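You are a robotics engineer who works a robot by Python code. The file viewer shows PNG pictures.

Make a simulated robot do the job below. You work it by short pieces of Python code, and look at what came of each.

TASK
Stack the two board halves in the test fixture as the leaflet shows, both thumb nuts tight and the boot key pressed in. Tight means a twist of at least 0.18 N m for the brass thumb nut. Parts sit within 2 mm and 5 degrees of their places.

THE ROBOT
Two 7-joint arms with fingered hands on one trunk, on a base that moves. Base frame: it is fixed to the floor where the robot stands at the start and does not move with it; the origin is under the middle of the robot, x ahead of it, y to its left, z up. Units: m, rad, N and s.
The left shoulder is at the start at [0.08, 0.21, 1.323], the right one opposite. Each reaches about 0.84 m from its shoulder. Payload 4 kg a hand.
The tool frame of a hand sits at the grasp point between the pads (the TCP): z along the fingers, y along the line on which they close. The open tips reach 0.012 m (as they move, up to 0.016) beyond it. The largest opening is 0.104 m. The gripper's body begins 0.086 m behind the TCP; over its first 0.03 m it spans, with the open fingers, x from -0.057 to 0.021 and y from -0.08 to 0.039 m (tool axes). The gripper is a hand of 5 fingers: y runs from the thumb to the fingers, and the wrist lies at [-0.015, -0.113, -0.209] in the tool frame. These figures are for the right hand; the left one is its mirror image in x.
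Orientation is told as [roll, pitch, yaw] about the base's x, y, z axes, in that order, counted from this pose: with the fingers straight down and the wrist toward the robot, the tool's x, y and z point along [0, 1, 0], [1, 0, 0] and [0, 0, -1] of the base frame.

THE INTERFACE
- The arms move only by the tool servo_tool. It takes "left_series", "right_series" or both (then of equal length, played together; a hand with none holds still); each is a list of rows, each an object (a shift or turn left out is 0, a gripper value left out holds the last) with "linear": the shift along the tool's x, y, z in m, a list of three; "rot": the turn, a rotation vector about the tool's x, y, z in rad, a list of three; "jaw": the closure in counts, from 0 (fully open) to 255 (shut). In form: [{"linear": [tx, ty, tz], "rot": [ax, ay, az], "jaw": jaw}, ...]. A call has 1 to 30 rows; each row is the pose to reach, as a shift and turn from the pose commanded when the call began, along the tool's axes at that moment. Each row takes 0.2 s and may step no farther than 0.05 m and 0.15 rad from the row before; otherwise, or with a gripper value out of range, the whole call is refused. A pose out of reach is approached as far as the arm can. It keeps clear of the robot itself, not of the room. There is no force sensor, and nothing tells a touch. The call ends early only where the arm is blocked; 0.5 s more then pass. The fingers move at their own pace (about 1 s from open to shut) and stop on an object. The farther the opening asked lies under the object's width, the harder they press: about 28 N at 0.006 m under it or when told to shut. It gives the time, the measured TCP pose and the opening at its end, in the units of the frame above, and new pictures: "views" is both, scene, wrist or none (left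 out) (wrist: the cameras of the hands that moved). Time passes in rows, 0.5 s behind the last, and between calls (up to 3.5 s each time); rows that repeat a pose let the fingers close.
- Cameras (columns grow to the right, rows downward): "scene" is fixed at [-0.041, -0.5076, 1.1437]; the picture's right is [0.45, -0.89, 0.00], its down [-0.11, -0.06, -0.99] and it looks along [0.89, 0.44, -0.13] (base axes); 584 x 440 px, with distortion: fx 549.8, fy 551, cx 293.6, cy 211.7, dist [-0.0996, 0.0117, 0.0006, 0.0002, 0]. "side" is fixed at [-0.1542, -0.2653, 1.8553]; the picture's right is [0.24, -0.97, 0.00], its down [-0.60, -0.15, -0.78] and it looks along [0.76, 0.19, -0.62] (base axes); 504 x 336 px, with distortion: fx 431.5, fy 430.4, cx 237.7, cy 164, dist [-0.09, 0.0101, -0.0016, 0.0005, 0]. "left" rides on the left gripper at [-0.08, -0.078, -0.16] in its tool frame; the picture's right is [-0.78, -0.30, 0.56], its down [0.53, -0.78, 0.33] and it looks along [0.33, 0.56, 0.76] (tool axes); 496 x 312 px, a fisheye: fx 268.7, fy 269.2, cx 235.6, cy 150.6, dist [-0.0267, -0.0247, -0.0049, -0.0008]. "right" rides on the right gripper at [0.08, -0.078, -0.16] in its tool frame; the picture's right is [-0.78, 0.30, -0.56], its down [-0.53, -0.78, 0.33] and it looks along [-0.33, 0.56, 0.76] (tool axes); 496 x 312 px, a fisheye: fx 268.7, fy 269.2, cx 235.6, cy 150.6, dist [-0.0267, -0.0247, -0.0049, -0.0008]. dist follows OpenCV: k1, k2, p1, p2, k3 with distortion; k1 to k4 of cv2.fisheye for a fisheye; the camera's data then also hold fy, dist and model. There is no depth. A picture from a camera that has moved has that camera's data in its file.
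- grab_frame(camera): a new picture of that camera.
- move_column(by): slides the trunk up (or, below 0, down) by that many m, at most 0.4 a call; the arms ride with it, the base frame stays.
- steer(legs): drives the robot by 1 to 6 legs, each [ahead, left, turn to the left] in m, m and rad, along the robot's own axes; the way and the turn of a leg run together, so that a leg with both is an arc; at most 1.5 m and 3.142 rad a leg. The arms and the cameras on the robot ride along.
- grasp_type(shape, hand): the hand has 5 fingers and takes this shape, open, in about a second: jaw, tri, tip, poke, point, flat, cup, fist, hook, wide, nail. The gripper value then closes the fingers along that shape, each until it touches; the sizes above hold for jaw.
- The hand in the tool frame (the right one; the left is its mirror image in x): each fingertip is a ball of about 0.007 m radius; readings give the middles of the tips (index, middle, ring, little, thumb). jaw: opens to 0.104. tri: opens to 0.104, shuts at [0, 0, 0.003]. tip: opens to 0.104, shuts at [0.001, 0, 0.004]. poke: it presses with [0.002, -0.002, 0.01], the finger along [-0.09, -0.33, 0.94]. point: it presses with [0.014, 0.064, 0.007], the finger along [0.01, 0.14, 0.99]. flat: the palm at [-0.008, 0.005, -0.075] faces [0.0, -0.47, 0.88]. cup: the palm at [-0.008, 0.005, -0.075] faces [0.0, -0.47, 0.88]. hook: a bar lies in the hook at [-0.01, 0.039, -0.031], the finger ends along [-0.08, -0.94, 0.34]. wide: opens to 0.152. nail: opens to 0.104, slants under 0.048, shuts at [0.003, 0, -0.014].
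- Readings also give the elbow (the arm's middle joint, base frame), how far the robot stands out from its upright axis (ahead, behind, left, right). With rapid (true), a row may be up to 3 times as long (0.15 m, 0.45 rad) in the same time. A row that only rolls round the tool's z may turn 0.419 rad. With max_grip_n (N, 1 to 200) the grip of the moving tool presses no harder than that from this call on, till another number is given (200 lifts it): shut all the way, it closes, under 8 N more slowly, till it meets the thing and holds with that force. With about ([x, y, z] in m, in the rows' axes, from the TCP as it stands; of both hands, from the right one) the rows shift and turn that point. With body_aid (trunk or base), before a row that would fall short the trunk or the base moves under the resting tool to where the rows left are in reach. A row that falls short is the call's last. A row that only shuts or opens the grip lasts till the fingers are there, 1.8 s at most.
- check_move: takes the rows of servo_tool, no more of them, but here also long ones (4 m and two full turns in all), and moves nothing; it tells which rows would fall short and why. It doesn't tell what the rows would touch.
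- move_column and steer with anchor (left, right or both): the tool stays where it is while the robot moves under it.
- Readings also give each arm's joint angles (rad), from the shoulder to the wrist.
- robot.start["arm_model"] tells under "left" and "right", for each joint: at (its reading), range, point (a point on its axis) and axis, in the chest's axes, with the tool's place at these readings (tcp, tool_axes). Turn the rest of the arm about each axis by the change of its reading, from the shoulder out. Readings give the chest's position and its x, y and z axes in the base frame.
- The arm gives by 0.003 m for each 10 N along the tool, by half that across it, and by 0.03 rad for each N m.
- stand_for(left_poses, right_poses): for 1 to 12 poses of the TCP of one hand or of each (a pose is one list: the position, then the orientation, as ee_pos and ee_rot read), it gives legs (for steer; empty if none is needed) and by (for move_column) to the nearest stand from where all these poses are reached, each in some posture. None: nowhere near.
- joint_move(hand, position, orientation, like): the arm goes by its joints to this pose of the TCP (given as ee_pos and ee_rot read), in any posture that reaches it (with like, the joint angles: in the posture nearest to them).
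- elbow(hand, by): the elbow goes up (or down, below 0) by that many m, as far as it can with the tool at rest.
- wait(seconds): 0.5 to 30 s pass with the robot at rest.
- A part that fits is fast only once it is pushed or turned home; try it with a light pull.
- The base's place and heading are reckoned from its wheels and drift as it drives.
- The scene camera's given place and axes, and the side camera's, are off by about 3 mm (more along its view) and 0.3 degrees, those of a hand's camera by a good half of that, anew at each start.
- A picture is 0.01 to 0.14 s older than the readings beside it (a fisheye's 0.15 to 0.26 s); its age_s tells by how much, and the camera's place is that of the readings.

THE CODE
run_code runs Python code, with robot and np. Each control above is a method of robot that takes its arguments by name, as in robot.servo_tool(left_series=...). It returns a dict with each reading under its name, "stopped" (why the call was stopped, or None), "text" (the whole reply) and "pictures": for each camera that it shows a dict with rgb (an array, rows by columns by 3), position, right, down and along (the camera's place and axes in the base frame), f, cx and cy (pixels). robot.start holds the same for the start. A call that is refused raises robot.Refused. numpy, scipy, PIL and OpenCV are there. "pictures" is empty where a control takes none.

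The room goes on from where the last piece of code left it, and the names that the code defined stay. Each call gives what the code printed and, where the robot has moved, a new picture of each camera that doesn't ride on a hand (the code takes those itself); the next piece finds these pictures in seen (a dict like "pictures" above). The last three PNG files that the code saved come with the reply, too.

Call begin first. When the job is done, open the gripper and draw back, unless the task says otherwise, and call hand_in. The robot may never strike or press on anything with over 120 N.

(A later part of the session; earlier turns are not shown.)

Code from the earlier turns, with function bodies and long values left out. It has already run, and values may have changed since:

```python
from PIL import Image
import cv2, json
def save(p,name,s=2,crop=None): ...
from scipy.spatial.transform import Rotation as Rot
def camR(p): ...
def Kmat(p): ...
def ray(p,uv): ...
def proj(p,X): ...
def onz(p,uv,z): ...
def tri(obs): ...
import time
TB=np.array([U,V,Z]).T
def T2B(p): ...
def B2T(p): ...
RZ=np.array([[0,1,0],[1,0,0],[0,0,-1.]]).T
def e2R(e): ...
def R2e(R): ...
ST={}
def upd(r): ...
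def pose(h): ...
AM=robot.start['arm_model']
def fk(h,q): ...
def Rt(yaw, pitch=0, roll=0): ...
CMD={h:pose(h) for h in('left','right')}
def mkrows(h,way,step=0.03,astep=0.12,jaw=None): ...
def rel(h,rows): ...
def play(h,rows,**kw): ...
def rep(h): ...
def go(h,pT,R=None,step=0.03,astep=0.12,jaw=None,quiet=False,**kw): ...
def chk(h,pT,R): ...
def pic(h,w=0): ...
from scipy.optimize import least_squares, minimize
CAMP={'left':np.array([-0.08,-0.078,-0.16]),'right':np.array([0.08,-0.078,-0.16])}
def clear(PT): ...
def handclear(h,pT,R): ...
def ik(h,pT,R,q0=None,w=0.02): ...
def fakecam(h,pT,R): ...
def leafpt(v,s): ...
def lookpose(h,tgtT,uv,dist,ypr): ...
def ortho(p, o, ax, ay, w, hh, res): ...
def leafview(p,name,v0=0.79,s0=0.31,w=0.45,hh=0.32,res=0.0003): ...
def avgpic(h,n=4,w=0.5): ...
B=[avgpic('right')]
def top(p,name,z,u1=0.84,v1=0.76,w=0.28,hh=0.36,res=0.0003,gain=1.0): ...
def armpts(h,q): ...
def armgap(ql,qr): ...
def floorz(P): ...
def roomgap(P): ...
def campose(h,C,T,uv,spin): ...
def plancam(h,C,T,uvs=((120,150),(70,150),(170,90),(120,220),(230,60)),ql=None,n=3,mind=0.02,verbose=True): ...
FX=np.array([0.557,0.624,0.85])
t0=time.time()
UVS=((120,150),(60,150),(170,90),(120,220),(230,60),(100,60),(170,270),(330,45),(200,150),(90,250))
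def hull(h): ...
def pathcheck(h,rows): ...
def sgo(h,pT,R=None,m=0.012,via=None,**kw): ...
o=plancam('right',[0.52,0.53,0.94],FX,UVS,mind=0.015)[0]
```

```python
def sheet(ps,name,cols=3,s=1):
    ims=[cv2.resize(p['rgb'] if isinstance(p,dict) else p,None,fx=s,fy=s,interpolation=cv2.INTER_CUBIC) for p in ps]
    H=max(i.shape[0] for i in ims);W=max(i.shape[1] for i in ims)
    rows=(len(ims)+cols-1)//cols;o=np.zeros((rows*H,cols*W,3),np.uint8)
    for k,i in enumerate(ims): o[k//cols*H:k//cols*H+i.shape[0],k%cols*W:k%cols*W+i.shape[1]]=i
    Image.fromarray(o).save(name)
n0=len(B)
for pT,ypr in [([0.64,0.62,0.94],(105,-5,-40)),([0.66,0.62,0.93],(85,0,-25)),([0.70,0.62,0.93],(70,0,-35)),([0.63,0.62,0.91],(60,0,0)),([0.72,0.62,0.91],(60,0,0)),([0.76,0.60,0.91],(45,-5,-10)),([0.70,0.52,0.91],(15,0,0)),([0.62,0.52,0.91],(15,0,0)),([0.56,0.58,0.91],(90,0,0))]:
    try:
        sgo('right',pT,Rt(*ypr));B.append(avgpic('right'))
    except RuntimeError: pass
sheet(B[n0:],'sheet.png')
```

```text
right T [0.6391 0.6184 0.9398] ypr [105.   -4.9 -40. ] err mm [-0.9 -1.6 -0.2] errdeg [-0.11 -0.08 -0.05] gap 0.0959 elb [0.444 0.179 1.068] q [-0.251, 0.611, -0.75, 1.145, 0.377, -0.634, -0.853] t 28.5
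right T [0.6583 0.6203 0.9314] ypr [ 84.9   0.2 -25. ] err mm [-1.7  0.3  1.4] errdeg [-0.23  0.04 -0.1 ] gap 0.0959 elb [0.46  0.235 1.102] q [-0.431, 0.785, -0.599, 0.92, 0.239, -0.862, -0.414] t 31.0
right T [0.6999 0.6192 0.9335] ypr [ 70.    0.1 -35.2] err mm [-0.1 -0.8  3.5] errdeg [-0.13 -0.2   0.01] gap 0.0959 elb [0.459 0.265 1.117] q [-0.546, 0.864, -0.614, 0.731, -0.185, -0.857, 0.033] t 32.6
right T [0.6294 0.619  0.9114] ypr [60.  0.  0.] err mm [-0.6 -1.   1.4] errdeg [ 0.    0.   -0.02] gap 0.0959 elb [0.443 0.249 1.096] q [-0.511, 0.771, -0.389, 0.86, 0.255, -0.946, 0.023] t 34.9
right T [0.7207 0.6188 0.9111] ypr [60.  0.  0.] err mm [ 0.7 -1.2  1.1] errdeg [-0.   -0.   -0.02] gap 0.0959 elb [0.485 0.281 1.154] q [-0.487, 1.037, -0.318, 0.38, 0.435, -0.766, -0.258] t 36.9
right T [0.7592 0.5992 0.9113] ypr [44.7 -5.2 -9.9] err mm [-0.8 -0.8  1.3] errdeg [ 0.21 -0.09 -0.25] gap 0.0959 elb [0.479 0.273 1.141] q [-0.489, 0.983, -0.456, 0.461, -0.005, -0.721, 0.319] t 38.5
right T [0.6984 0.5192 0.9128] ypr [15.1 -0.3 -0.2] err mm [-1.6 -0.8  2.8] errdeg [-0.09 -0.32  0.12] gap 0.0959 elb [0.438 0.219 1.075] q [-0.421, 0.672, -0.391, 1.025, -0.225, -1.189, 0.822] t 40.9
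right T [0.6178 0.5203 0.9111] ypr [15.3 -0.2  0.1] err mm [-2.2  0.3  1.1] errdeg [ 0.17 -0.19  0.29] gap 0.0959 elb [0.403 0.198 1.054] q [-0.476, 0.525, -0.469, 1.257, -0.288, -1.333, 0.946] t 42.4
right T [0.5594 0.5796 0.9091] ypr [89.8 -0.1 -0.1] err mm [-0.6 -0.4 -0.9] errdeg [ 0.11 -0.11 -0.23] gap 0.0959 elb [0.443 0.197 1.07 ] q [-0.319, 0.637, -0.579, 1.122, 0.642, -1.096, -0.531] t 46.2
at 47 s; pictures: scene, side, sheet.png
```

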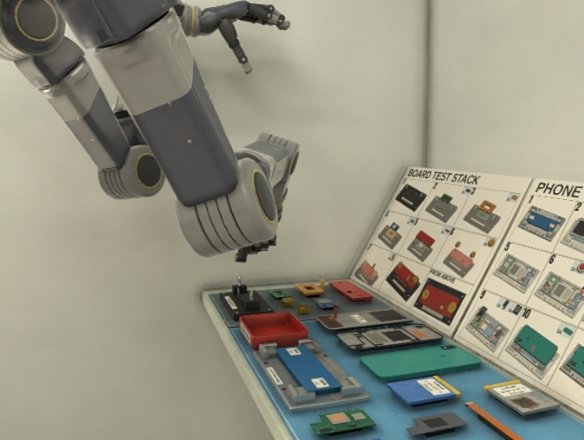

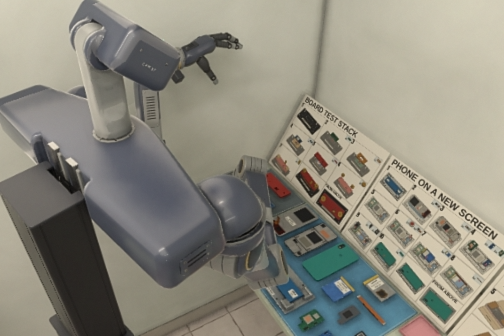

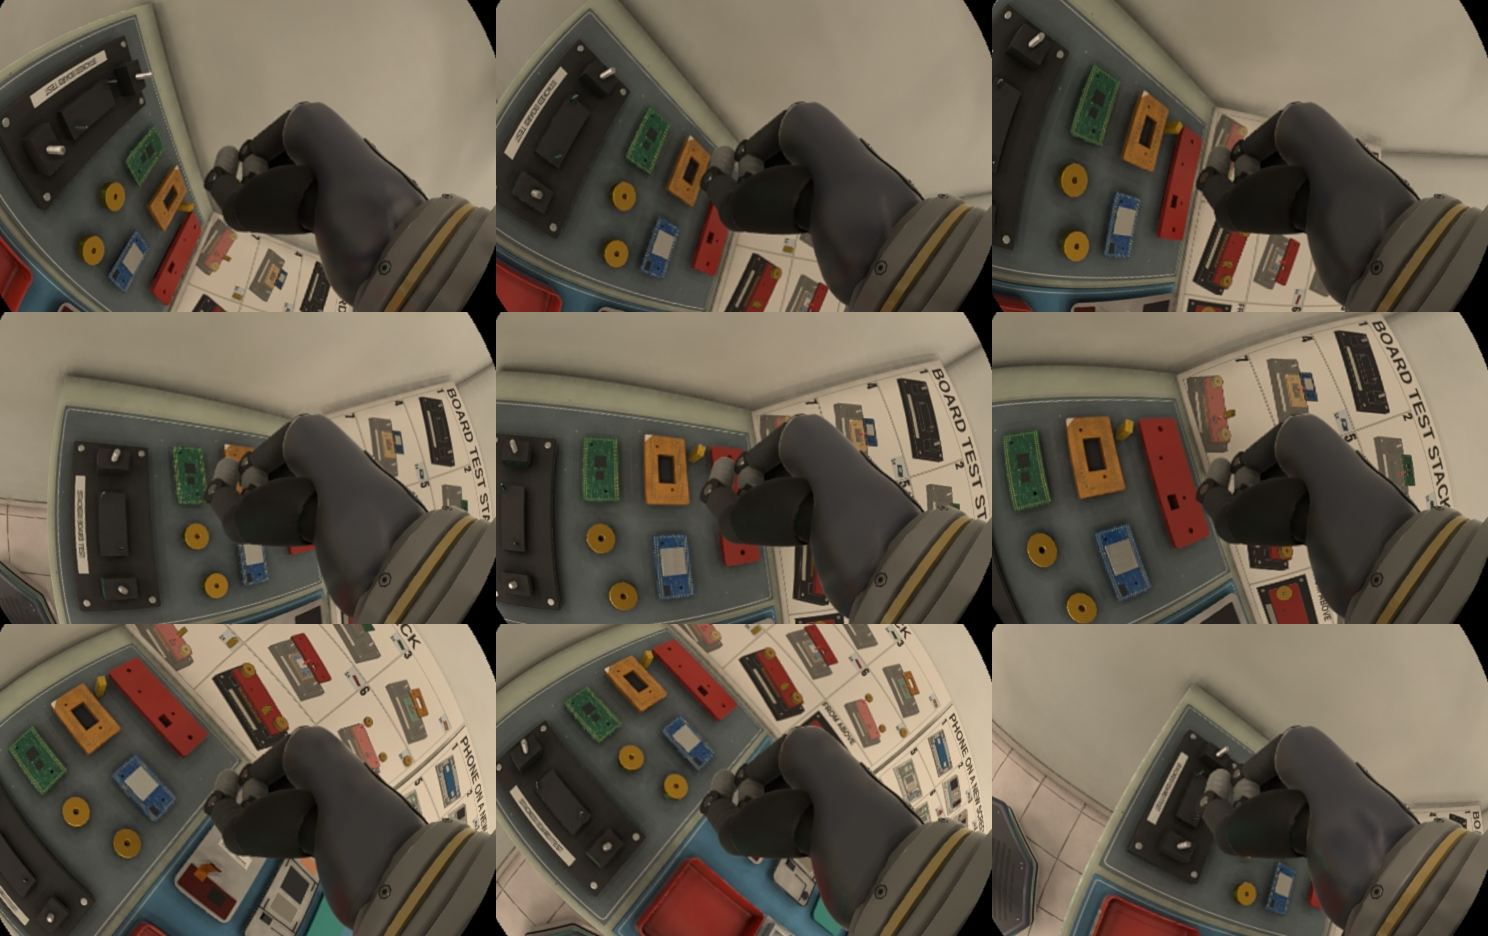

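```python
sgo('right',[0.60,0.25,1.02],Rt(45,0,0),via=[([0.58,0.50,0.98],Rt(70,0,0))])
sgo('left',[0.60,0.66,1.08],Rt(5,0,0))
C_=[]
for pT,ypr in [([0.557,0.64,0.92],(0,0,0)),([0.65,0.67,0.92],(0,0,0)),([0.74,0.66,0.92],(0,0,0)),([0.70,0.69,0.93],(-15,5,10)),([0.60,0.69,0.93],(-10,0,20)),([0.56,0.66,0.92],(40,0,0)),([0.54,0.66,0.92],(70,0,0)),([0.62,0.64,0.92],(50,0,0))]:
    try:
        sgo('left',pT,Rt(*ypr),m=0.0);C_.append(avgpic('left'))
    except RuntimeError: pass
sheet(C_,'sheet.png')
```

```text
right T [0.599  0.2479 1.0205] ypr [45.3  0.1  0.2] err mm [-1.  -2.1  0.5] errdeg [0.08 0.16 0.31] gap 0.0959 elb [0.315 0.113 1.023] q [0.314, 0.124, -0.239, 2.147, 0.38, -1.695, -0.438] t 49.9
left T [0.5988 0.6607 1.0804] ypr [5.1 0.2 0.2] err mm [-1.2  0.7  0.4] errdeg [0.21 0.19 0.09] gap 0.1036 elb [0.311 0.594 1.057] q [0.25, 0.546, -0.072, 1.861, 0.246, -1.777, -0.22] t 52.3
left T [0.5552 0.6406 0.9211] ypr [-0.1  0.1 -0.1] err mm [-1.8  0.6  1.1] errdeg [-0.06  0.06 -0.07] gap 0.1036 elb [0.193 0.522 1.024] q [0.288, 0.08, -0.061, 1.792, 0.304, -1.299, -0.483] t 54.1
left T [0.6483 0.6701 0.9211] ypr [-0.1  0.2 -0.1] err mm [-1.7  0.1  1.1] errdeg [-0.06  0.17 -0.07] gap 0.1036 elb [0.272 0.571 1.038] q [0.241, 0.389, -0.08, 1.433, 0.297, -1.232, -0.436] t 55.9
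left T [0.7376 0.6592 0.9209] ypr [-0.1  0.2 -0.1] err mm [-2.4 -0.8  0.9] errdeg [-0.06  0.17 -0.07] gap 0.1036 elb [0.344 0.589 1.072] q [0.136, 0.648, -0.105, 1.061, 0.271, -1.094, -0.344] t 57.7
left T [0.6981 0.6898 0.9297] ypr [-14.8   4.8  10.1] err mm [-1.9 -0.2 -0.3] errdeg [ 0.03 -0.2   0.14] gap 0.1036 elb [0.328 0.597 1.066] q [0.237, 0.611, -0.169, 1.185, 0.295, -1.237, -0.675] t 59.1
left T [0.5984 0.69   0.9296] ypr [-9.7 -0.1 20.1] err mm [-1.6  0.  -0.4] errdeg [ 0.03 -0.12  0.25] gap 0.1036 elb [0.216 0.544 1.024] q [0.318, 0.178, -0.169, 1.698, 0.138, -1.157, -0.698] t 61.0
left T [0.5579 0.6591 0.9199] ypr [40.1 -0.1 -0.1] err mm [-2.1 -0.9 -0.1] errdeg [-0.01 -0.08  0.1 ] gap 0.1036 elb [0.192 0.527 1.022] q [0.175, 0.07, -0.169, 1.803, -0.257, -1.283, 0.435] t 63.6
left T [0.5383 0.6595 0.9206] ypr [70.2  0.  -0.2] err mm [-1.7 -0.5  0.6] errdeg [-0.06 -0.16  0.18] gap 0.1036 elb [0.205 0.533 1.02 ] q [0.066, 0.12, -0.218, 1.754, -0.545, -1.553, 1.04] t 65.5
left T [0.6185 0.6399 0.919 ] ypr [50.3 -0.2  0.3] err mm [-1.5 -0.1 -1. ] errdeg [0.4  0.12 0.3 ] gap 0.1036 elb [0.249 0.546 1.029] q [0.051, 0.283, -0.246, 1.573, -0.398, -1.391, 0.796] t 67.0
at 67 s; pictures: scene, side, sheet.png
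```

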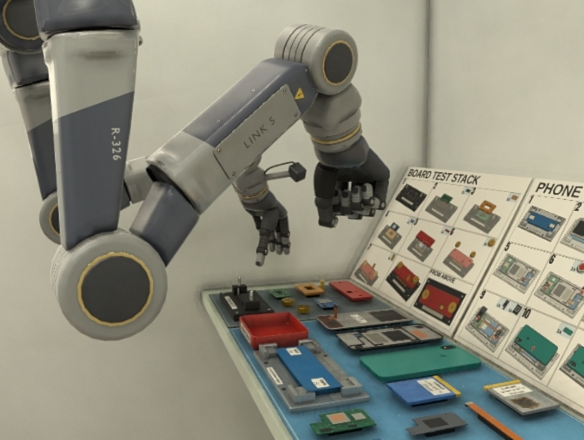

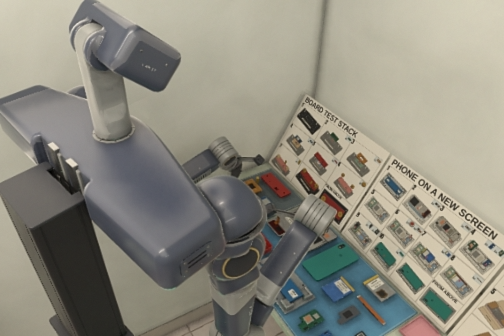

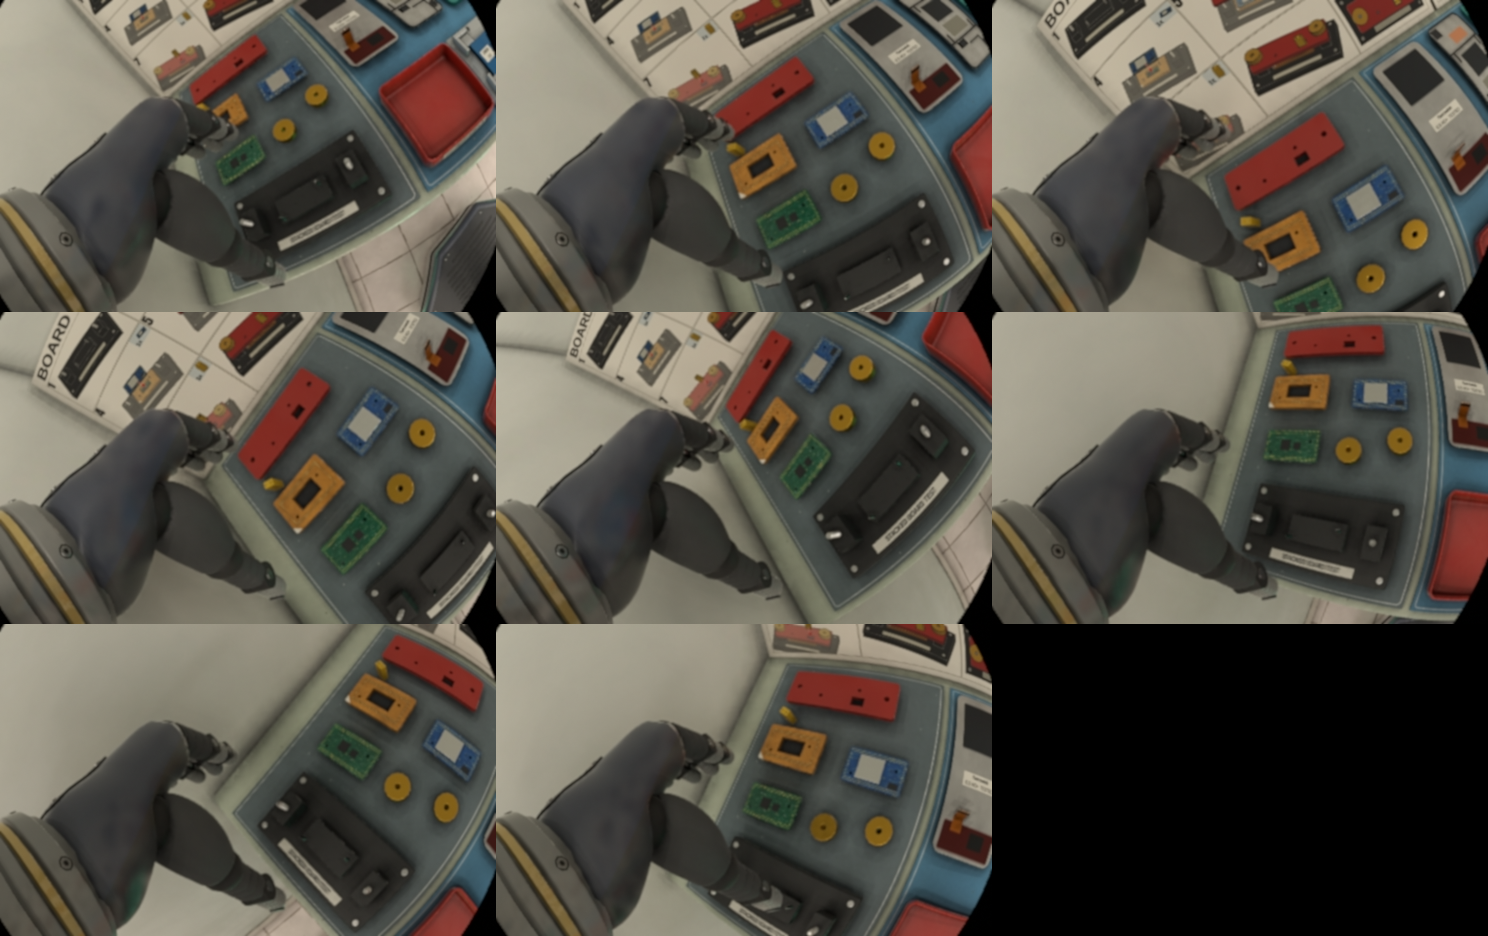

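```python
for p in B: p['h']='right'
for p in C_: p['h']='left'
def tv(x,y,z): 
    return B2T(onz(B[0],proj(B[0],T2B([0.84-y*0.0003,0.76-x*0.0003,0.835])),z))
F={ # name: [pos, kind, size, polarity]
's1':[tv(230,843,.840),'d',.003,1],'s2':[tv(687,846,.840),'d',.003,1],'s3':[tv(230,1045,.840),'d',.003,1],'s4':[tv(687,1046,.840),'d',.003,1],
'lab':[tv(458,1042,.838),'r',(.082,.0105),1],
'nA':[tv(500,669,.838),'d',.0023,-1],'nB':[tv(671,621,.838),'d',.0023,-1],
'gc1':[tv(268,668,.836),'r',(.0105,.0105),-1],'gc2':[tv(313,670,.836),'r',(.007,.007),-1],
'oh1':[tv(200,472,.84),'d',.0013,-1],'oh2':[tv(347,427,.84),'d',.0015,-1],'ow':[tv(277,444,.84),'r',(.028,.016),-1],
'bs':[tv(578,449,.836),'r',(.026,.024),1],
'ch1':[tv(211,179,.84),'d',.0025,-1],'ch2':[tv(575,182,.84),'d',.0025,-1],'ch3':[tv(463,164,.84),'d',.0015,-1],'cw':[tv(467,215,.84),'r',(.014,.010),-1]}
HE={'left':np.zeros(6),'right':np.zeros(6)}
def corr(p,he=None,d=None):
    he=HE[p['h']] if he is None else he
    d=p.get('d',np.zeros(6)) if d is None else d
    M=camR(p);pos=p['position']+M@he[:3];M=M@Rot.from_rotvec(he[3:]).as_matrix()
    Rd=Rot.from_rotvec(d[3:]).as_matrix();tp=p['tool'][0]
    pos=tp+Rd@(pos-tp)+d[:3];M=Rd@M
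    q=dict(p);q.update(position=pos,right=M[:,0],down=M[:,1],along=M[:,2]);return q
def patch(q,c,hw,hh,res,img=None,ang=0):
    nx=int(hw/res);ny=int(hh/res)
    xs=np.arange(-nx,nx+1)*res;ys=np.arange(-ny,ny+1)*res
    ax=np.array([np.sin(ang),-np.cos(ang),0]);ay=np.array([-np.cos(ang),-np.sin(ang),0])
    G=np.array(c)[None,None]+xs[None,:,None]*ax+ys[:,None,None]*ay
    uv=proj(q,T2B(G.reshape(-1,3))).reshape(len(ys),len(xs),2).astype(np.float32)
    return cv2.remap(q.get('rgbf',q['rgb']).astype(np.float32) if img is None else img,uv[...,0],uv[...,1],cv2.INTER_CUBIC)
def subpk(m):
    y,x=np.unravel_index(m.argmax(),m.shape)
    if not(0<x<m.shape[1]-1 and 0<y<m.shape[0]-1): return x,y,-1
    dx=.5*(m[y,x-1]-m[y,x+1])/(m[y,x-1]-2*m[y,x]+m[y,x+1]);dy=.5*(m[y-1,x]-m[y+1,x])/(m[y-1,x]-2*m[y,x]+m[y+1,x])
    return x+dx,y+dy,m[y,x]
def detect(q,f,srch=0.005,res=0.0002,ang=0):
    c,k,s,pol=f[:4];uv=proj(q,T2B(c))
    if not(8<uv[0]<487 and 8<uv[1]<303): return None
    hw,hh=(s,s) if k=='d' else(s[0]/2,s[1]/2);mg=0.002
    nx=int((hw+mg)/res);ny=int((hh+mg)/res);X,Y=np.meshgrid(np.arange(-nx,nx+1)*res,np.arange(-ny,ny+1)*res)
    sd=np.hypot(X,Y)-s if k=='d' else np.maximum(abs(X)-hw,abs(Y)-hh)
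    t=cv2.GaussianBlur((pol*np.clip(.5-sd/res,0,1)).astype(np.float32),(0,0),0.0007/res)
    ns=int(srch/res);im=patch(q,c,(nx+ns+.5)*res,(ny+ns+.5)*res,res,ang=ang)
    g=im.mean(2) if len(f)<5 else (im@np.array(f[4],np.float32))
    x,y,sc=subpk(cv2.matchTemplate(g,t,cv2.TM_CCOEFF_NORMED))
    ax=np.array([np.sin(ang),-np.cos(ang),0]);ay=np.array([-np.cos(ang),-np.sin(ang),0])
    X=c+((x-ns)*ax+(y-ns)*ay)*res
    return proj(q,T2B(X)),sc,X
VW=[B[0]]+B[2:]+C_
def getobs(srch,thr):
    O=[]
    for i,p in enumerate(VW):
        q=corr(p)
        for n,f in F.items():
            d=detect(q,f,srch)
            if d is not None and d[1]>thr: O.append((i,n,d[0],d[1]))
    return O
def BA(O,sp=0.0006,sr=0.002,spx=0.25):
    names=list(F);nv=len(VW)
    x0=np.r_[HE['left'],HE['right'],np.ravel([F[n][0] for n in names]),np.ravel([p.get('d',np.zeros(6)) for p in VW])]
    P0=np.array([F[n][0] for n in names]);by=[[o for o in O if o[0]==i] for i in range(nv)]
    idx=[[names.index(o[1]) for o in b] for b in by];uvs=[np.array([o[2] for o in b]) for b in by]
    def res(x,raw=False):
        he={'left':x[:6],'right':x[6:12]};P=x[12:12+3*len(names)].reshape(-1,3);D=x[12+3*len(names):].reshape(-1,6);r=[]
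        for i,p in enumerate(VW):
            if len(idx[i]): r.append((proj(corr(p,he[p['h']],D[i]),T2B(P[idx[i]]))-uvs[i]).reshape(-1,2))
        r=np.concatenate(r)
        if raw: return r
        e=np.linalg.norm(r,axis=1,keepdims=True)/spx+1e-9;r=r/spx*np.sqrt(4*np.log1p(e**2/4))/e
        return np.r_[r.ravel(),(x[:12].reshape(2,6)/([.002]*3+[.004]*3)).ravel(),(D/([sp]*3+[sr]*3)).ravel(),(P-P0).ravel()/0.02]
    s=least_squares(res,x0,x_scale=1e-3,max_nfev=40);x=s.x
    HE['left'],HE['right']=x[:6],x[6:12]
    for n,P in zip(names,x[12:12+3*len(names)].reshape(-1,3)): F[n][0]=P
    for p,d in zip(VW,x[12+3*len(names):].reshape(-1,6)): p['d']=d
    e=np.linalg.norm(res(x,True),axis=1);print('n',len(e),'median',np.median(e),'n>1',(e>1).sum())
    return e
t0=time.time()
O=getobs(0.007,0.7);e=BA(O,spx=1.0)
O=getobs(0.003,0.7);e=BA(O)
print(HE,time.time()-t0)
for n in F: print(n,F[n][0],sum(o[1]==n for o in O),np.round([ee for o,ee in zip(O,e) if o[1]==n],1))
for p in VW: print(p['h'],(B2T(p['d'][:3])*1000).round(2),np.degrees(B2T(p['d'][3:])).round(2))
```

```text
n 222 median 0.20719562729246338 n>1 4
n 260 median 0.10533667765570315 n>1 3
{'left': array([-0.0025,  0.002 ,  0.0024, -0.0055,  0.0011, -0.0017]), 'right': array([ 0.0017, -0.0004, -0.0006, -0.0034,  0.004 ,  0.0005])} 22.83558177947998
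s1 [0.5882 0.689  0.8378] 16 [0.1 0.  0.1 0.1 0.2 0.2 0.1 0.1 0.1 0.  0.3 0.3 0.1 0.1 0.3 0.3]
s2 [0.5872 0.5526 0.8386] 17 [0.2 0.1 0.1 0.1 0.  0.2 0.  0.2 0.1 0.3 0.1 0.1 0.1 0.  0.  0.1 0. ]
s3 [0.528  0.6892 0.8379] 11 [0.1 0.1 0.  0.1 0.  0.1 0.2 0.3 0.1 0.1 0.4]
s4 [0.527  0.5529 0.8382] 9 [0.1 0.2 0.2 0.1 0.1 0.1 0.1 0.1 0.2]
lab [0.5288 0.6206 0.8373] 11 [0.4 0.1 0.3 0.3 1.3 0.1 0.3 0.3 0.2 0.6 0.7]
nA [0.6406 0.6084 0.8362] 18 [0.  0.1 0.2 0.1 0.1 0.1 0.  0.  0.  0.1 0.2 0.1 0.2 0.1 0.1 0.1 0.  0.1]
nB [0.655  0.5566 0.8364] 18 [0.2 0.  0.1 0.1 0.1 0.1 0.  0.2 0.1 0.1 0.1 0.1 0.2 0.2 0.1 0.1 0.1 0.1]
gc1 [0.6422 0.6797 0.8326] 16 [0.  0.1 0.1 0.2 0.1 0.  0.1 0.  0.1 0.1 0.1 0.2 0.2 0.1 0.2 0.2]
gc2 [0.6421 0.666  0.8327] 17 [0.1 0.2 0.1 0.1 0.1 0.1 0.1 0.2 0.2 0.1 0.1 0.4 0.2 0.1 0.  0.2 0.2]
oh1 [0.6996 0.6985 0.8369] 16 [0.2 0.  0.2 0.2 0.1 0.2 0.1 0.  0.2 0.2 0.2 0.  0.1 0.1 0.1 0.1]
oh2 [0.7134 0.6542 0.8369] 17 [0.1 0.1 0.4 0.3 0.1 0.1 0.  0.1 0.1 0.3 0.1 0.  0.1 0.5 0.1 0.  0.1]
ow [0.7084 0.6752 0.8369] 16 [0.1 0.1 0.1 0.  0.  0.1 0.2 0.1 0.  0.1 0.1 0.1 0.2 0.1 0.  0.1]
bs [0.7078 0.5851 0.8349] 18 [0.  0.1 0.1 0.1 2.1 0.1 0.3 0.1 0.1 0.2 0.2 0.1 0.1 0.1 0.2 0.1 0.1 0.1]
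ch1 [0.7871 0.6941 0.8375] 14 [0.1 0.1 0.4 1.2 0.2 0.1 0.1 0.2 0.2 0.2 0.2 0.1 0.1 0.1]
ch2 [0.7864 0.5856 0.8377] 16 [0.1 0.1 0.  0.  0.1 0.1 0.1 0.2 0.2 0.1 0.1 0.2 0.1 0.1 0.1 0.2]
ch3 [0.7915 0.6187 0.8377] 15 [0.1 0.1 0.1 0.4 0.2 0.1 0.1 0.3 0.1 0.1 0.1 0.3 0.1 0.  0.1]
cw [0.7766 0.6178 0.8376] 15 [0.2 0.1 0.2 0.  0.1 0.1 0.1 0.3 0.  0.1 0.  0.2 0.1 0.  0.1]
right [-0.56 -0.49  0.23] [-0.01 -0.01  0.03]
right [-0.01  0.35  0.14] [0.01 0.   0.02]
right [ 0.11 -0.41 -0.1 ] [-0.04 -0.04  0.03]
right [0.11 0.25 0.86] [ 0.05 -0.01 -0.02]
right [-0.24 -0.21 -0.34] [-0.01  0.01  0.01]
right [ 0.01 -0.65  0.42] [ 0.02 -0.02 -0.03]
right [0.69 0.29 0.2 ] [-0.   -0.01 -0.14]
right [-0.11  0.66 -0.64] [0.01 0.01 0.01]
right [ 0.36 -0.06  0.1 ] [ 0.01  0.06 -0.07]
right [-0.14  1.35 -0.78] [0.   0.05 0.11]
right [ 1.02 -0.03  0.12] [ 0.03 -0.05  0.02]
left [ 0.1  -0.21  0.29] [-0.02 -0.04  0.06]
left [ 0.52  0.03 -0.41] [ 0.02  0.03 -0.11]
left [ 0.64 -0.83  0.39] [-0.05 -0.03 -0.01]
left [ 0.12 -0.24 -0.04] [ 0.03  0.   -0.  ]
left [-0.78 -0.07  0.05] [-0.02 -0.03  0.06]
left [ 0.3   0.22 -0.24] [ 0.    0.02 -0.08]
left [-0.99  0.27  0.27] [-0.01  0.04 -0.  ]
left [-1.16 -0.24 -0.53] [-0.09  0.01  0.12]
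at 67 s; pictures: none, as the robot has not moved
```

```python
def handmask(p):
    m=np.ones(p['rgb'].shape[:2],np.uint8)
    if p['h']=='right': cv2.fillPoly(m,[np.array([[198,185],[215,140],[245,130],[295,95],[330,95],[496,190],[496,312],[340,312],[305,240],[225,235]])],0)
    else: cv2.fillPoly(m,[np.array([[0,180],[60,170],[150,90],[190,92],[245,120],[240,160],[200,170],[250,220],[295,260],[290,295],[150,250],[110,312],[0,312]])],0)
    yy,xx=np.mgrid[:312,:496];m[np.hypot(xx-235.6,yy-150.6)>262]=0;m[:2]=0;m[-2:]=0;m[:,:2]=0;m[:,-2:]=0
    return m.astype(np.float32)
def fuse(views,c,hw,hh,res=0.0001,sharp=1.2,minel=0.0):
    acc=0;W=0
    for p in views:
        q=corr(p);d=T2B(c)-q['position'];r=np.linalg.norm(d);ce=-d[2]/r
        if ce<minel: continue
        im=patch(q,c,hw,hh,res);m=patch(q,c,hw,hh,res,handmask(p))>0.99
        if m.mean()<0.5: continue
        im=im/ im[m].mean((0))*100 *np.array([1,1,1])
        if np.isscalar(acc): gm=patch(q,c,hw,hh,res)[m].mean(0)
        w=(m*(ce/r)**4)[...,None];acc=acc+im*w;W=W+w
    im=acc/np.maximum(W,1e-9)*gm/100
    im=im+sharp*(im-cv2.GaussianBlur(im,(0,0),0.0007/res))
    return im
def gridim(im,c,res,gain=1.4,step=0.005):
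    im=np.clip(im*gain,0,255).astype(np.uint8).copy();H,W=im.shape[:2];cx,cy=(W-1)/2,(H-1)/2
    for v in np.arange(np.ceil((c[1]-cx*res)/step)*step,c[1]+cx*res,step):
        x=int(round(cx-(v-c[1])/res));cv2.line(im,(x,0),(x,10),(255,255,255),1);cv2.line(im,(x,H-10),(x,H),(255,255,255),1)
        if round(v*1000)%10==0: cv2.putText(im,'%d'%round(v*1000),(x-15,24),0,.45,(255,255,255),1)
    for u in np.arange(np.ceil((c[0]-cy*res)/step)*step,c[0]+cy*res,step):
        y=int(round(cy-(u-c[0])/res));cv2.line(im,(0,y),(10,y),(255,255,255),1);cv2.line(im,(W-10,y),(W,y),(255,255,255),1)
        if round(u*1000)%10==0: cv2.putText(im,'%d'%round(u*1000),(12,y+4),0,.45,(255,255,255),1)
    return im
RV=[p for p in VW if p['h']=='right']
ims=[]
for c in([0.642,0.672,0.832],[0.708,0.675,0.8369],[0.707,0.580,0.833],[0.648,0.583,0.8363]):
    ims.append(gridim(fuse(RV,c,0.04,0.028),c,0.0001))
sheet(ims,'parts.png',2)
c=[0.765,0.64,0.8376];a=gridim(fuse(RV,c,0.08,0.05,0.00012),c,0.00012)
Image.fromarray(a).save('cover.png')
c=[0.557,0.62,0.845];a=gridim(fuse(RV,c,0.08,0.042,0.00012),c,0.00012,2.5)
Image.fromarray(a).save('fix.png')
```

```text
at 67 s; pictures: parts.png, cover.png, fix.png
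```

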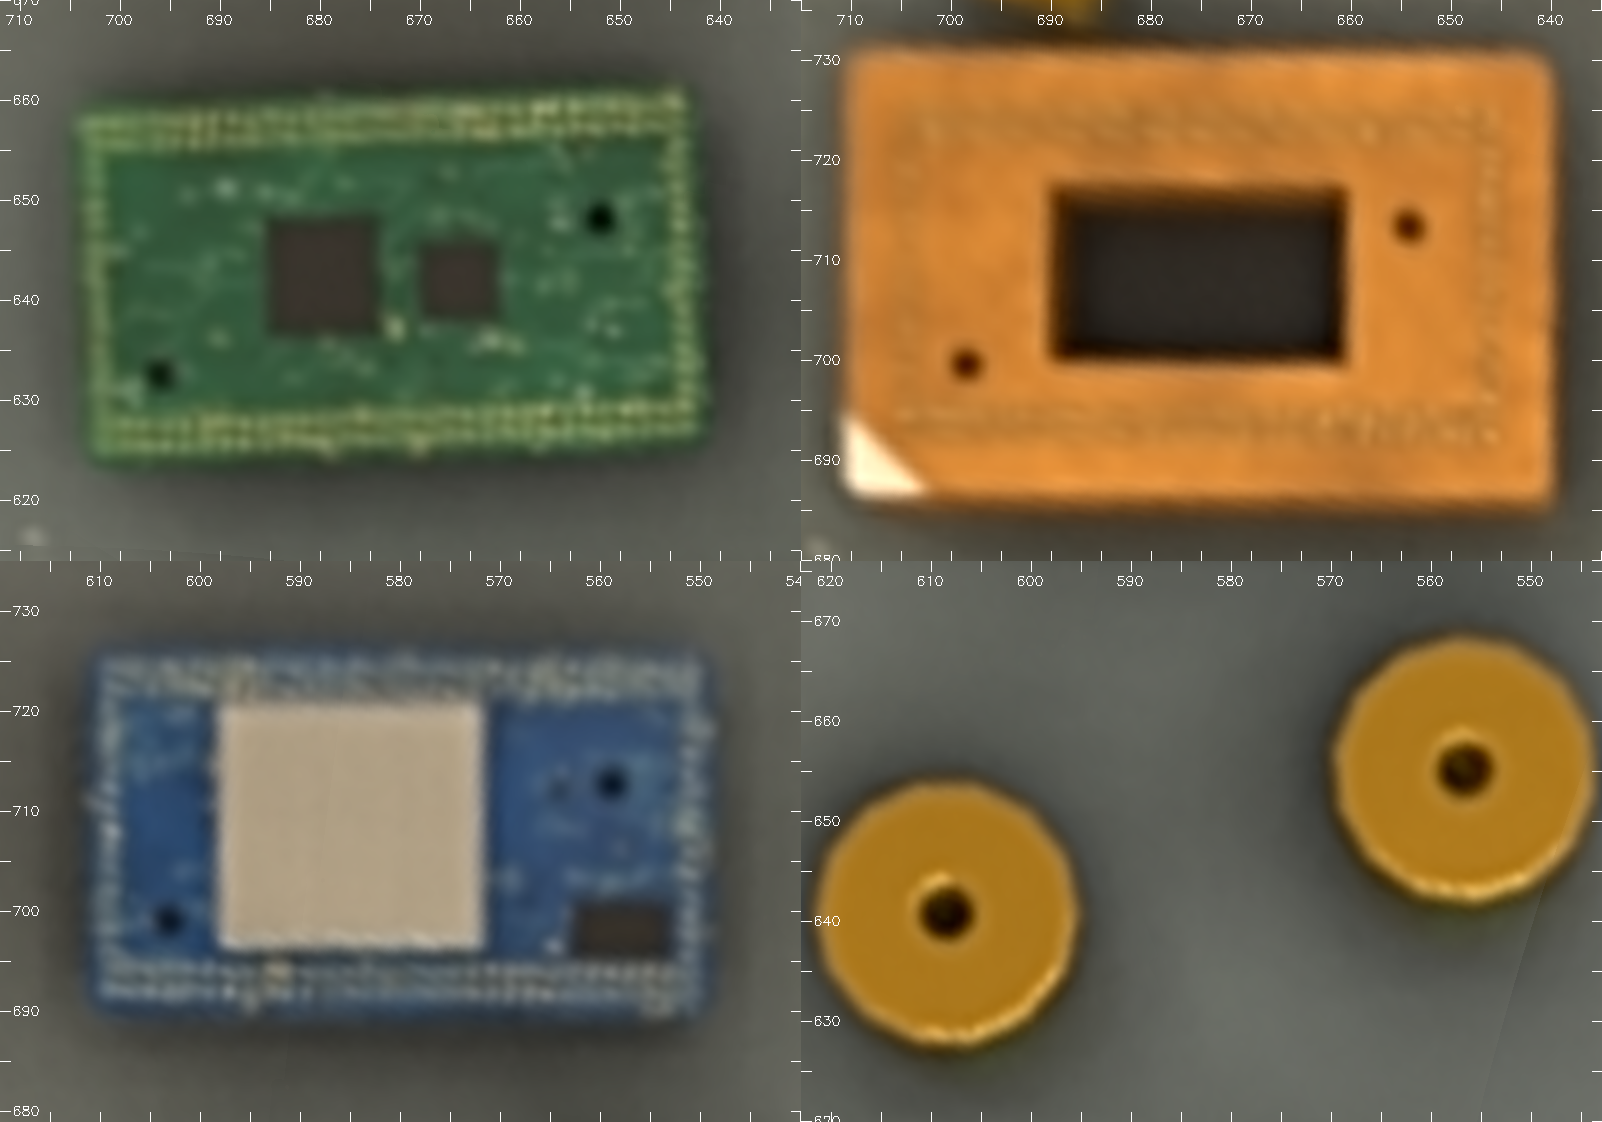

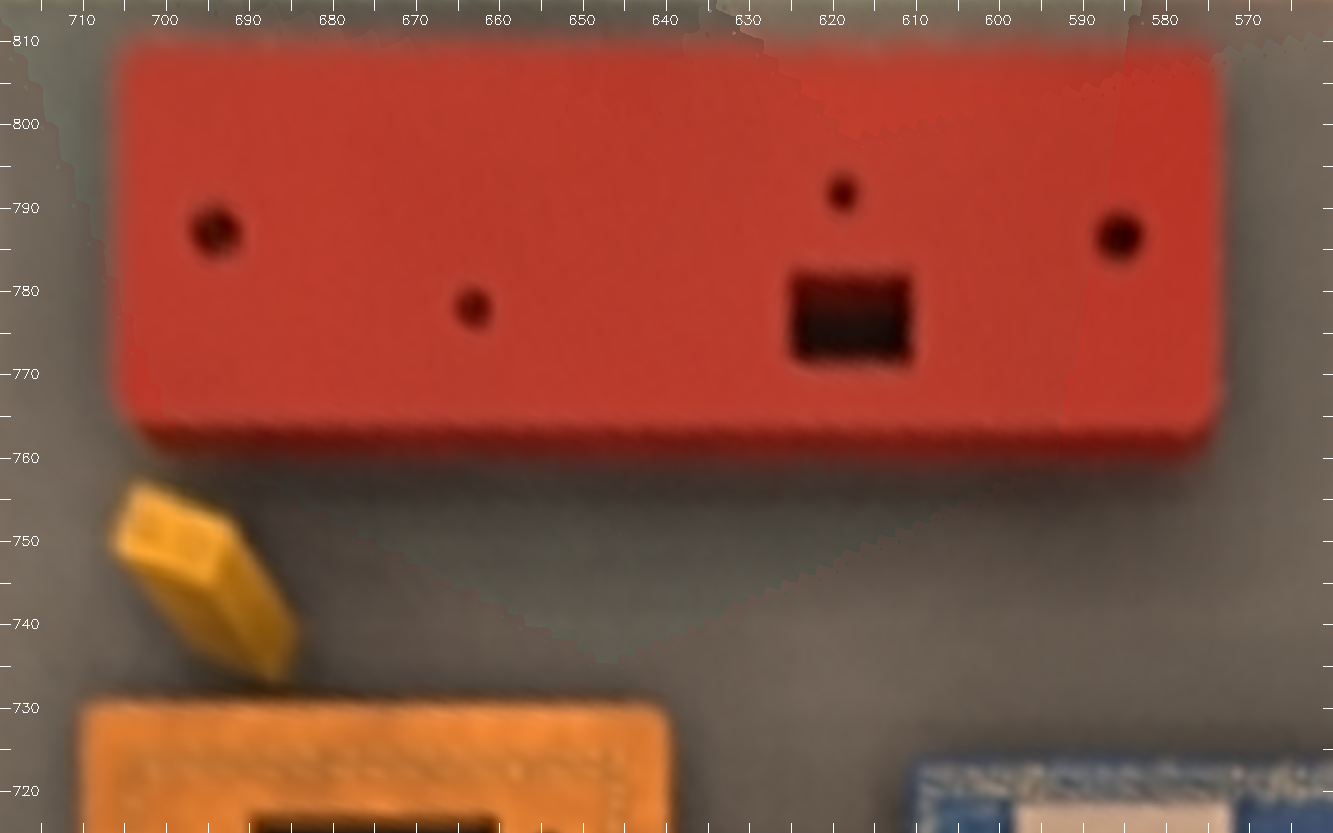

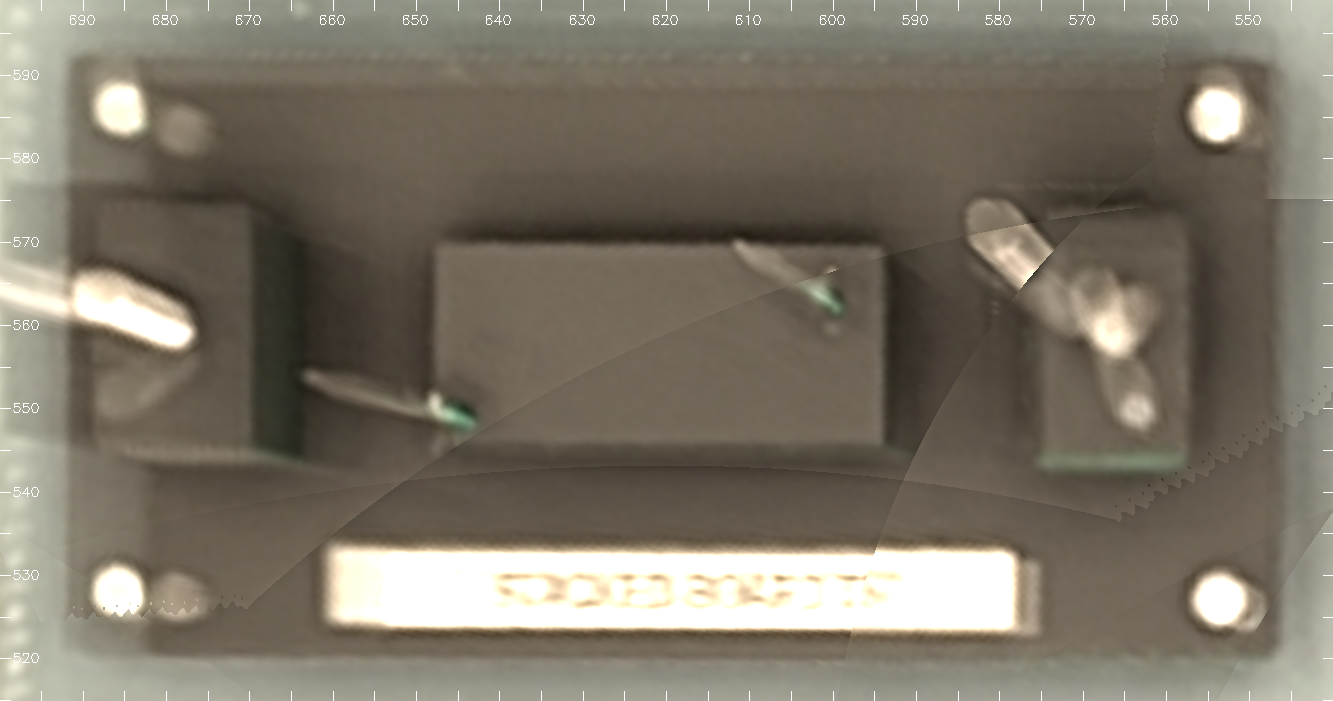

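```python
sgo('left',[0.60,0.66,1.08],Rt(5,0,0),m=0)
upd(robot.grasp_type(shape='nail',hand='left'));print(ST['left_fingertips'],ST['left_finger_gap'])
sgo('left',[0.62,0.68,1.33],Rt(0,-50,0),m=0)
for C,T in(([0.45,0.60,0.885],[0.557,0.62,0.855]),([0.45,0.56,0.88],[0.557,0.62,0.855]),([0.47,0.50,0.89],[0.557,0.62,0.855]),([0.60,0.48,0.895],[0.70,0.64,0.83]),([0.68,0.47,0.895],[0.70,0.64,0.83])):
    print(C);plancam('right',C,T,UVS,mind=0.001)
```

```text
left T [0.5967 0.6601 1.0799] ypr [4.9 0.  0.3] err mm [-3.3  0.1 -0.1] errdeg [ 0.34  0.03 -0.08] gap 0.1036 elb [0.305 0.601 1.058] q [0.328, 0.543, -0.166, 1.864, 0.286, -1.763, -0.188] t 69.4
[[-0.0002, 0.0581, 0.0021], [0.009, -0.0034, -0.045], [0.0257, -0.0072, -0.0517], [0.0364, -0.0092, -0.0556], [-0.0002, -0.0592, 0.0023]] 0.098
left T [0.6188 0.6803 1.3302] ypr [ -0.  -50.   -0.3] err mm [-1.2  0.3  0.2] errdeg [-0.22  0.04 -0.27] gap 0.098 elb [0.34  0.633 1.086] q [0.38, 0.74, 0.099, 2.093, 0.719, -1.431, -0.253] t 73.1
[0.45, 0.6, 0.885]
3.51 [0.6289 0.5315 0.9222] [ 48. -27. -64.] [-0.76  0.72 -1.09  0.56 -0.82 -1.53  1.13] (100, 60) [0.011 0.178 0.038]
3.53 [0.6297 0.6171 0.9591] [ 78. -21. -80.] [-0.69  0.76 -1.26  0.59 -1.   -1.25  0.96] (60, 150) [0.026 0.181 0.041]
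3.53 [0.624  0.648  0.9593] [ 83.  -7. -85.] [-0.76  0.81 -1.24  0.52 -0.93 -1.13  0.72] (60, 150) [0.034 0.162 0.023]
[0.45, 0.56, 0.88]
3.05 [0.6121 0.6578 0.9274] [ 96.   1. -79.] [-0.56  0.71 -1.21  0.74 -1.02 -0.82  0.52] (120, 150) [0.01  0.197 0.048]
3.15 [0.6242 0.5913 0.9621] [ 80. -13. -85.] [-0.55  0.68 -1.3   0.77 -1.07 -1.26  0.73] (100, 60) [0.033 0.208 0.056]
3.15 [0.6108 0.6198 0.973 ] [ 84.  -1. -94.] [-0.64  0.73 -1.31  0.69 -1.03 -1.22  0.52] (100, 60) [0.045 0.191 0.04 ]
[0.47, 0.5, 0.89]
2.62 [0.6034 0.6366 0.9303] [107.  15. -84.] [-0.35  0.55 -1.13  0.99 -1.04 -0.59  0.  ] (170, 90) [0.002 0.239 0.077]
2.63 [0.5853 0.6518 0.9316] [120.  -5. -75.] [-0.57  0.35 -0.4   1.03 -0.13  0.05 -1.08] (120, 150) [0.012 0.075 0.099]
2.65 [0.6186 0.6227 0.9206] [105.   4. -75.] [-0.31  0.49 -1.02  1.02 -1.09 -0.49  0.18] (170, 90) [0.002 0.242 0.097]
[0.6, 0.48, 0.895]
2.62 [0.7484 0.6066 0.8991] [107.   1. -65.] [-0.29  0.68 -0.73  0.66 -0.01 -0.03 -0.83] (170, 90) [0.003 0.086 0.211]
2.64 [0.7348 0.6201 0.9114] [111.  12. -74.] [-0.38  0.64 -0.57  0.7  -0.26 -0.06 -0.96] (170, 90) [0.003 0.088 0.186]
2.98 [0.6802 0.6569 0.9137] [129.  16. -77.] [-0.19  0.8  -1.27  0.71 -0.12  0.1  -0.74] (120, 150) [0.003 0.087 0.184]
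[0.68, 0.47, 0.895]
3.76 [0.6643 0.6544 0.9569] [ 145.   27. -101.] [-0.16  0.78 -1.11  0.55 -0.42  0.69 -1.06] (100, 60) [0.003 0.069 0.194]
3.76 [0.6973 0.6525 0.962 ] [142.  15. -94.] [-0.19  0.82 -1.07  0.47 -0.36  0.7  -0.85] (100, 60) [0.003 0.076 0.213]
at 73 s; pictures: scene, side
```

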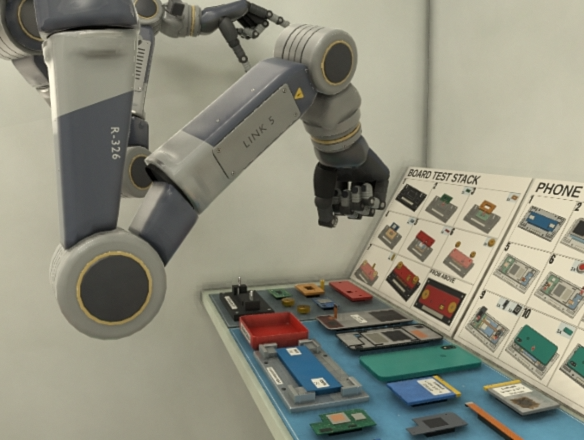

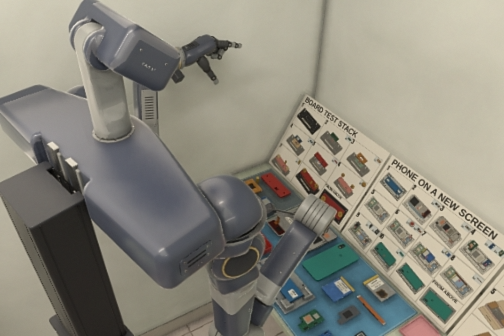

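```python
def ypr(R): return np.degrees(Rot.from_matrix(TB.T@R@RZ.T).as_euler('xyz'))[::-1].round(1)
pT,R=np.array([0.6242,0.5913,0.9621]),Rt(80,-13,-85)
sgo('right',pT+[0,0,0.003],R,via=[([0.62,0.45,1.02],Rt(65,-5,-45)),(pT+[0,0,0.04],R)])
E1=avgpic('right');E1['h']='right';save(E1,'e1.png',3)
pT2,R2=np.array([0.7348,0.6201,0.9114]),Rt(111,12,-74)
sgo('right',pT2+[0,0,0.012],R2,via=[(pT+[0,0,0.05],R),(pT2+[0,0,0.06],R2)])
E2=avgpic('right');E2['h']='right';save(E2,'e2.png',3)
```

```text
right T [0.6232 0.5919 0.965 ] ypr [ 80.1 -12.9 -85.3] err mm [-1.   0.6 -0.1] errdeg [-0.1  -0.29  0.02] gap 0.0959 elb [0.409 0.223 1.064] q [-0.614, 0.578, -0.99, 0.81, -1.311, -1.171, 0.668] t 78.8
right T [0.733  0.6195 0.9234] ypr [111.  12. -74.] err mm [-1.8 -0.6  0. ] errdeg [-0.04  0.02 -0.03] gap 0.0959 elb [0.473 0.186 1.09 ] q [-0.208, 0.719, -1.026, 0.789, -0.597, -0.175, -0.297] t 84.1
at 85 s; pictures: scene, side, e1.png, e2.png
```

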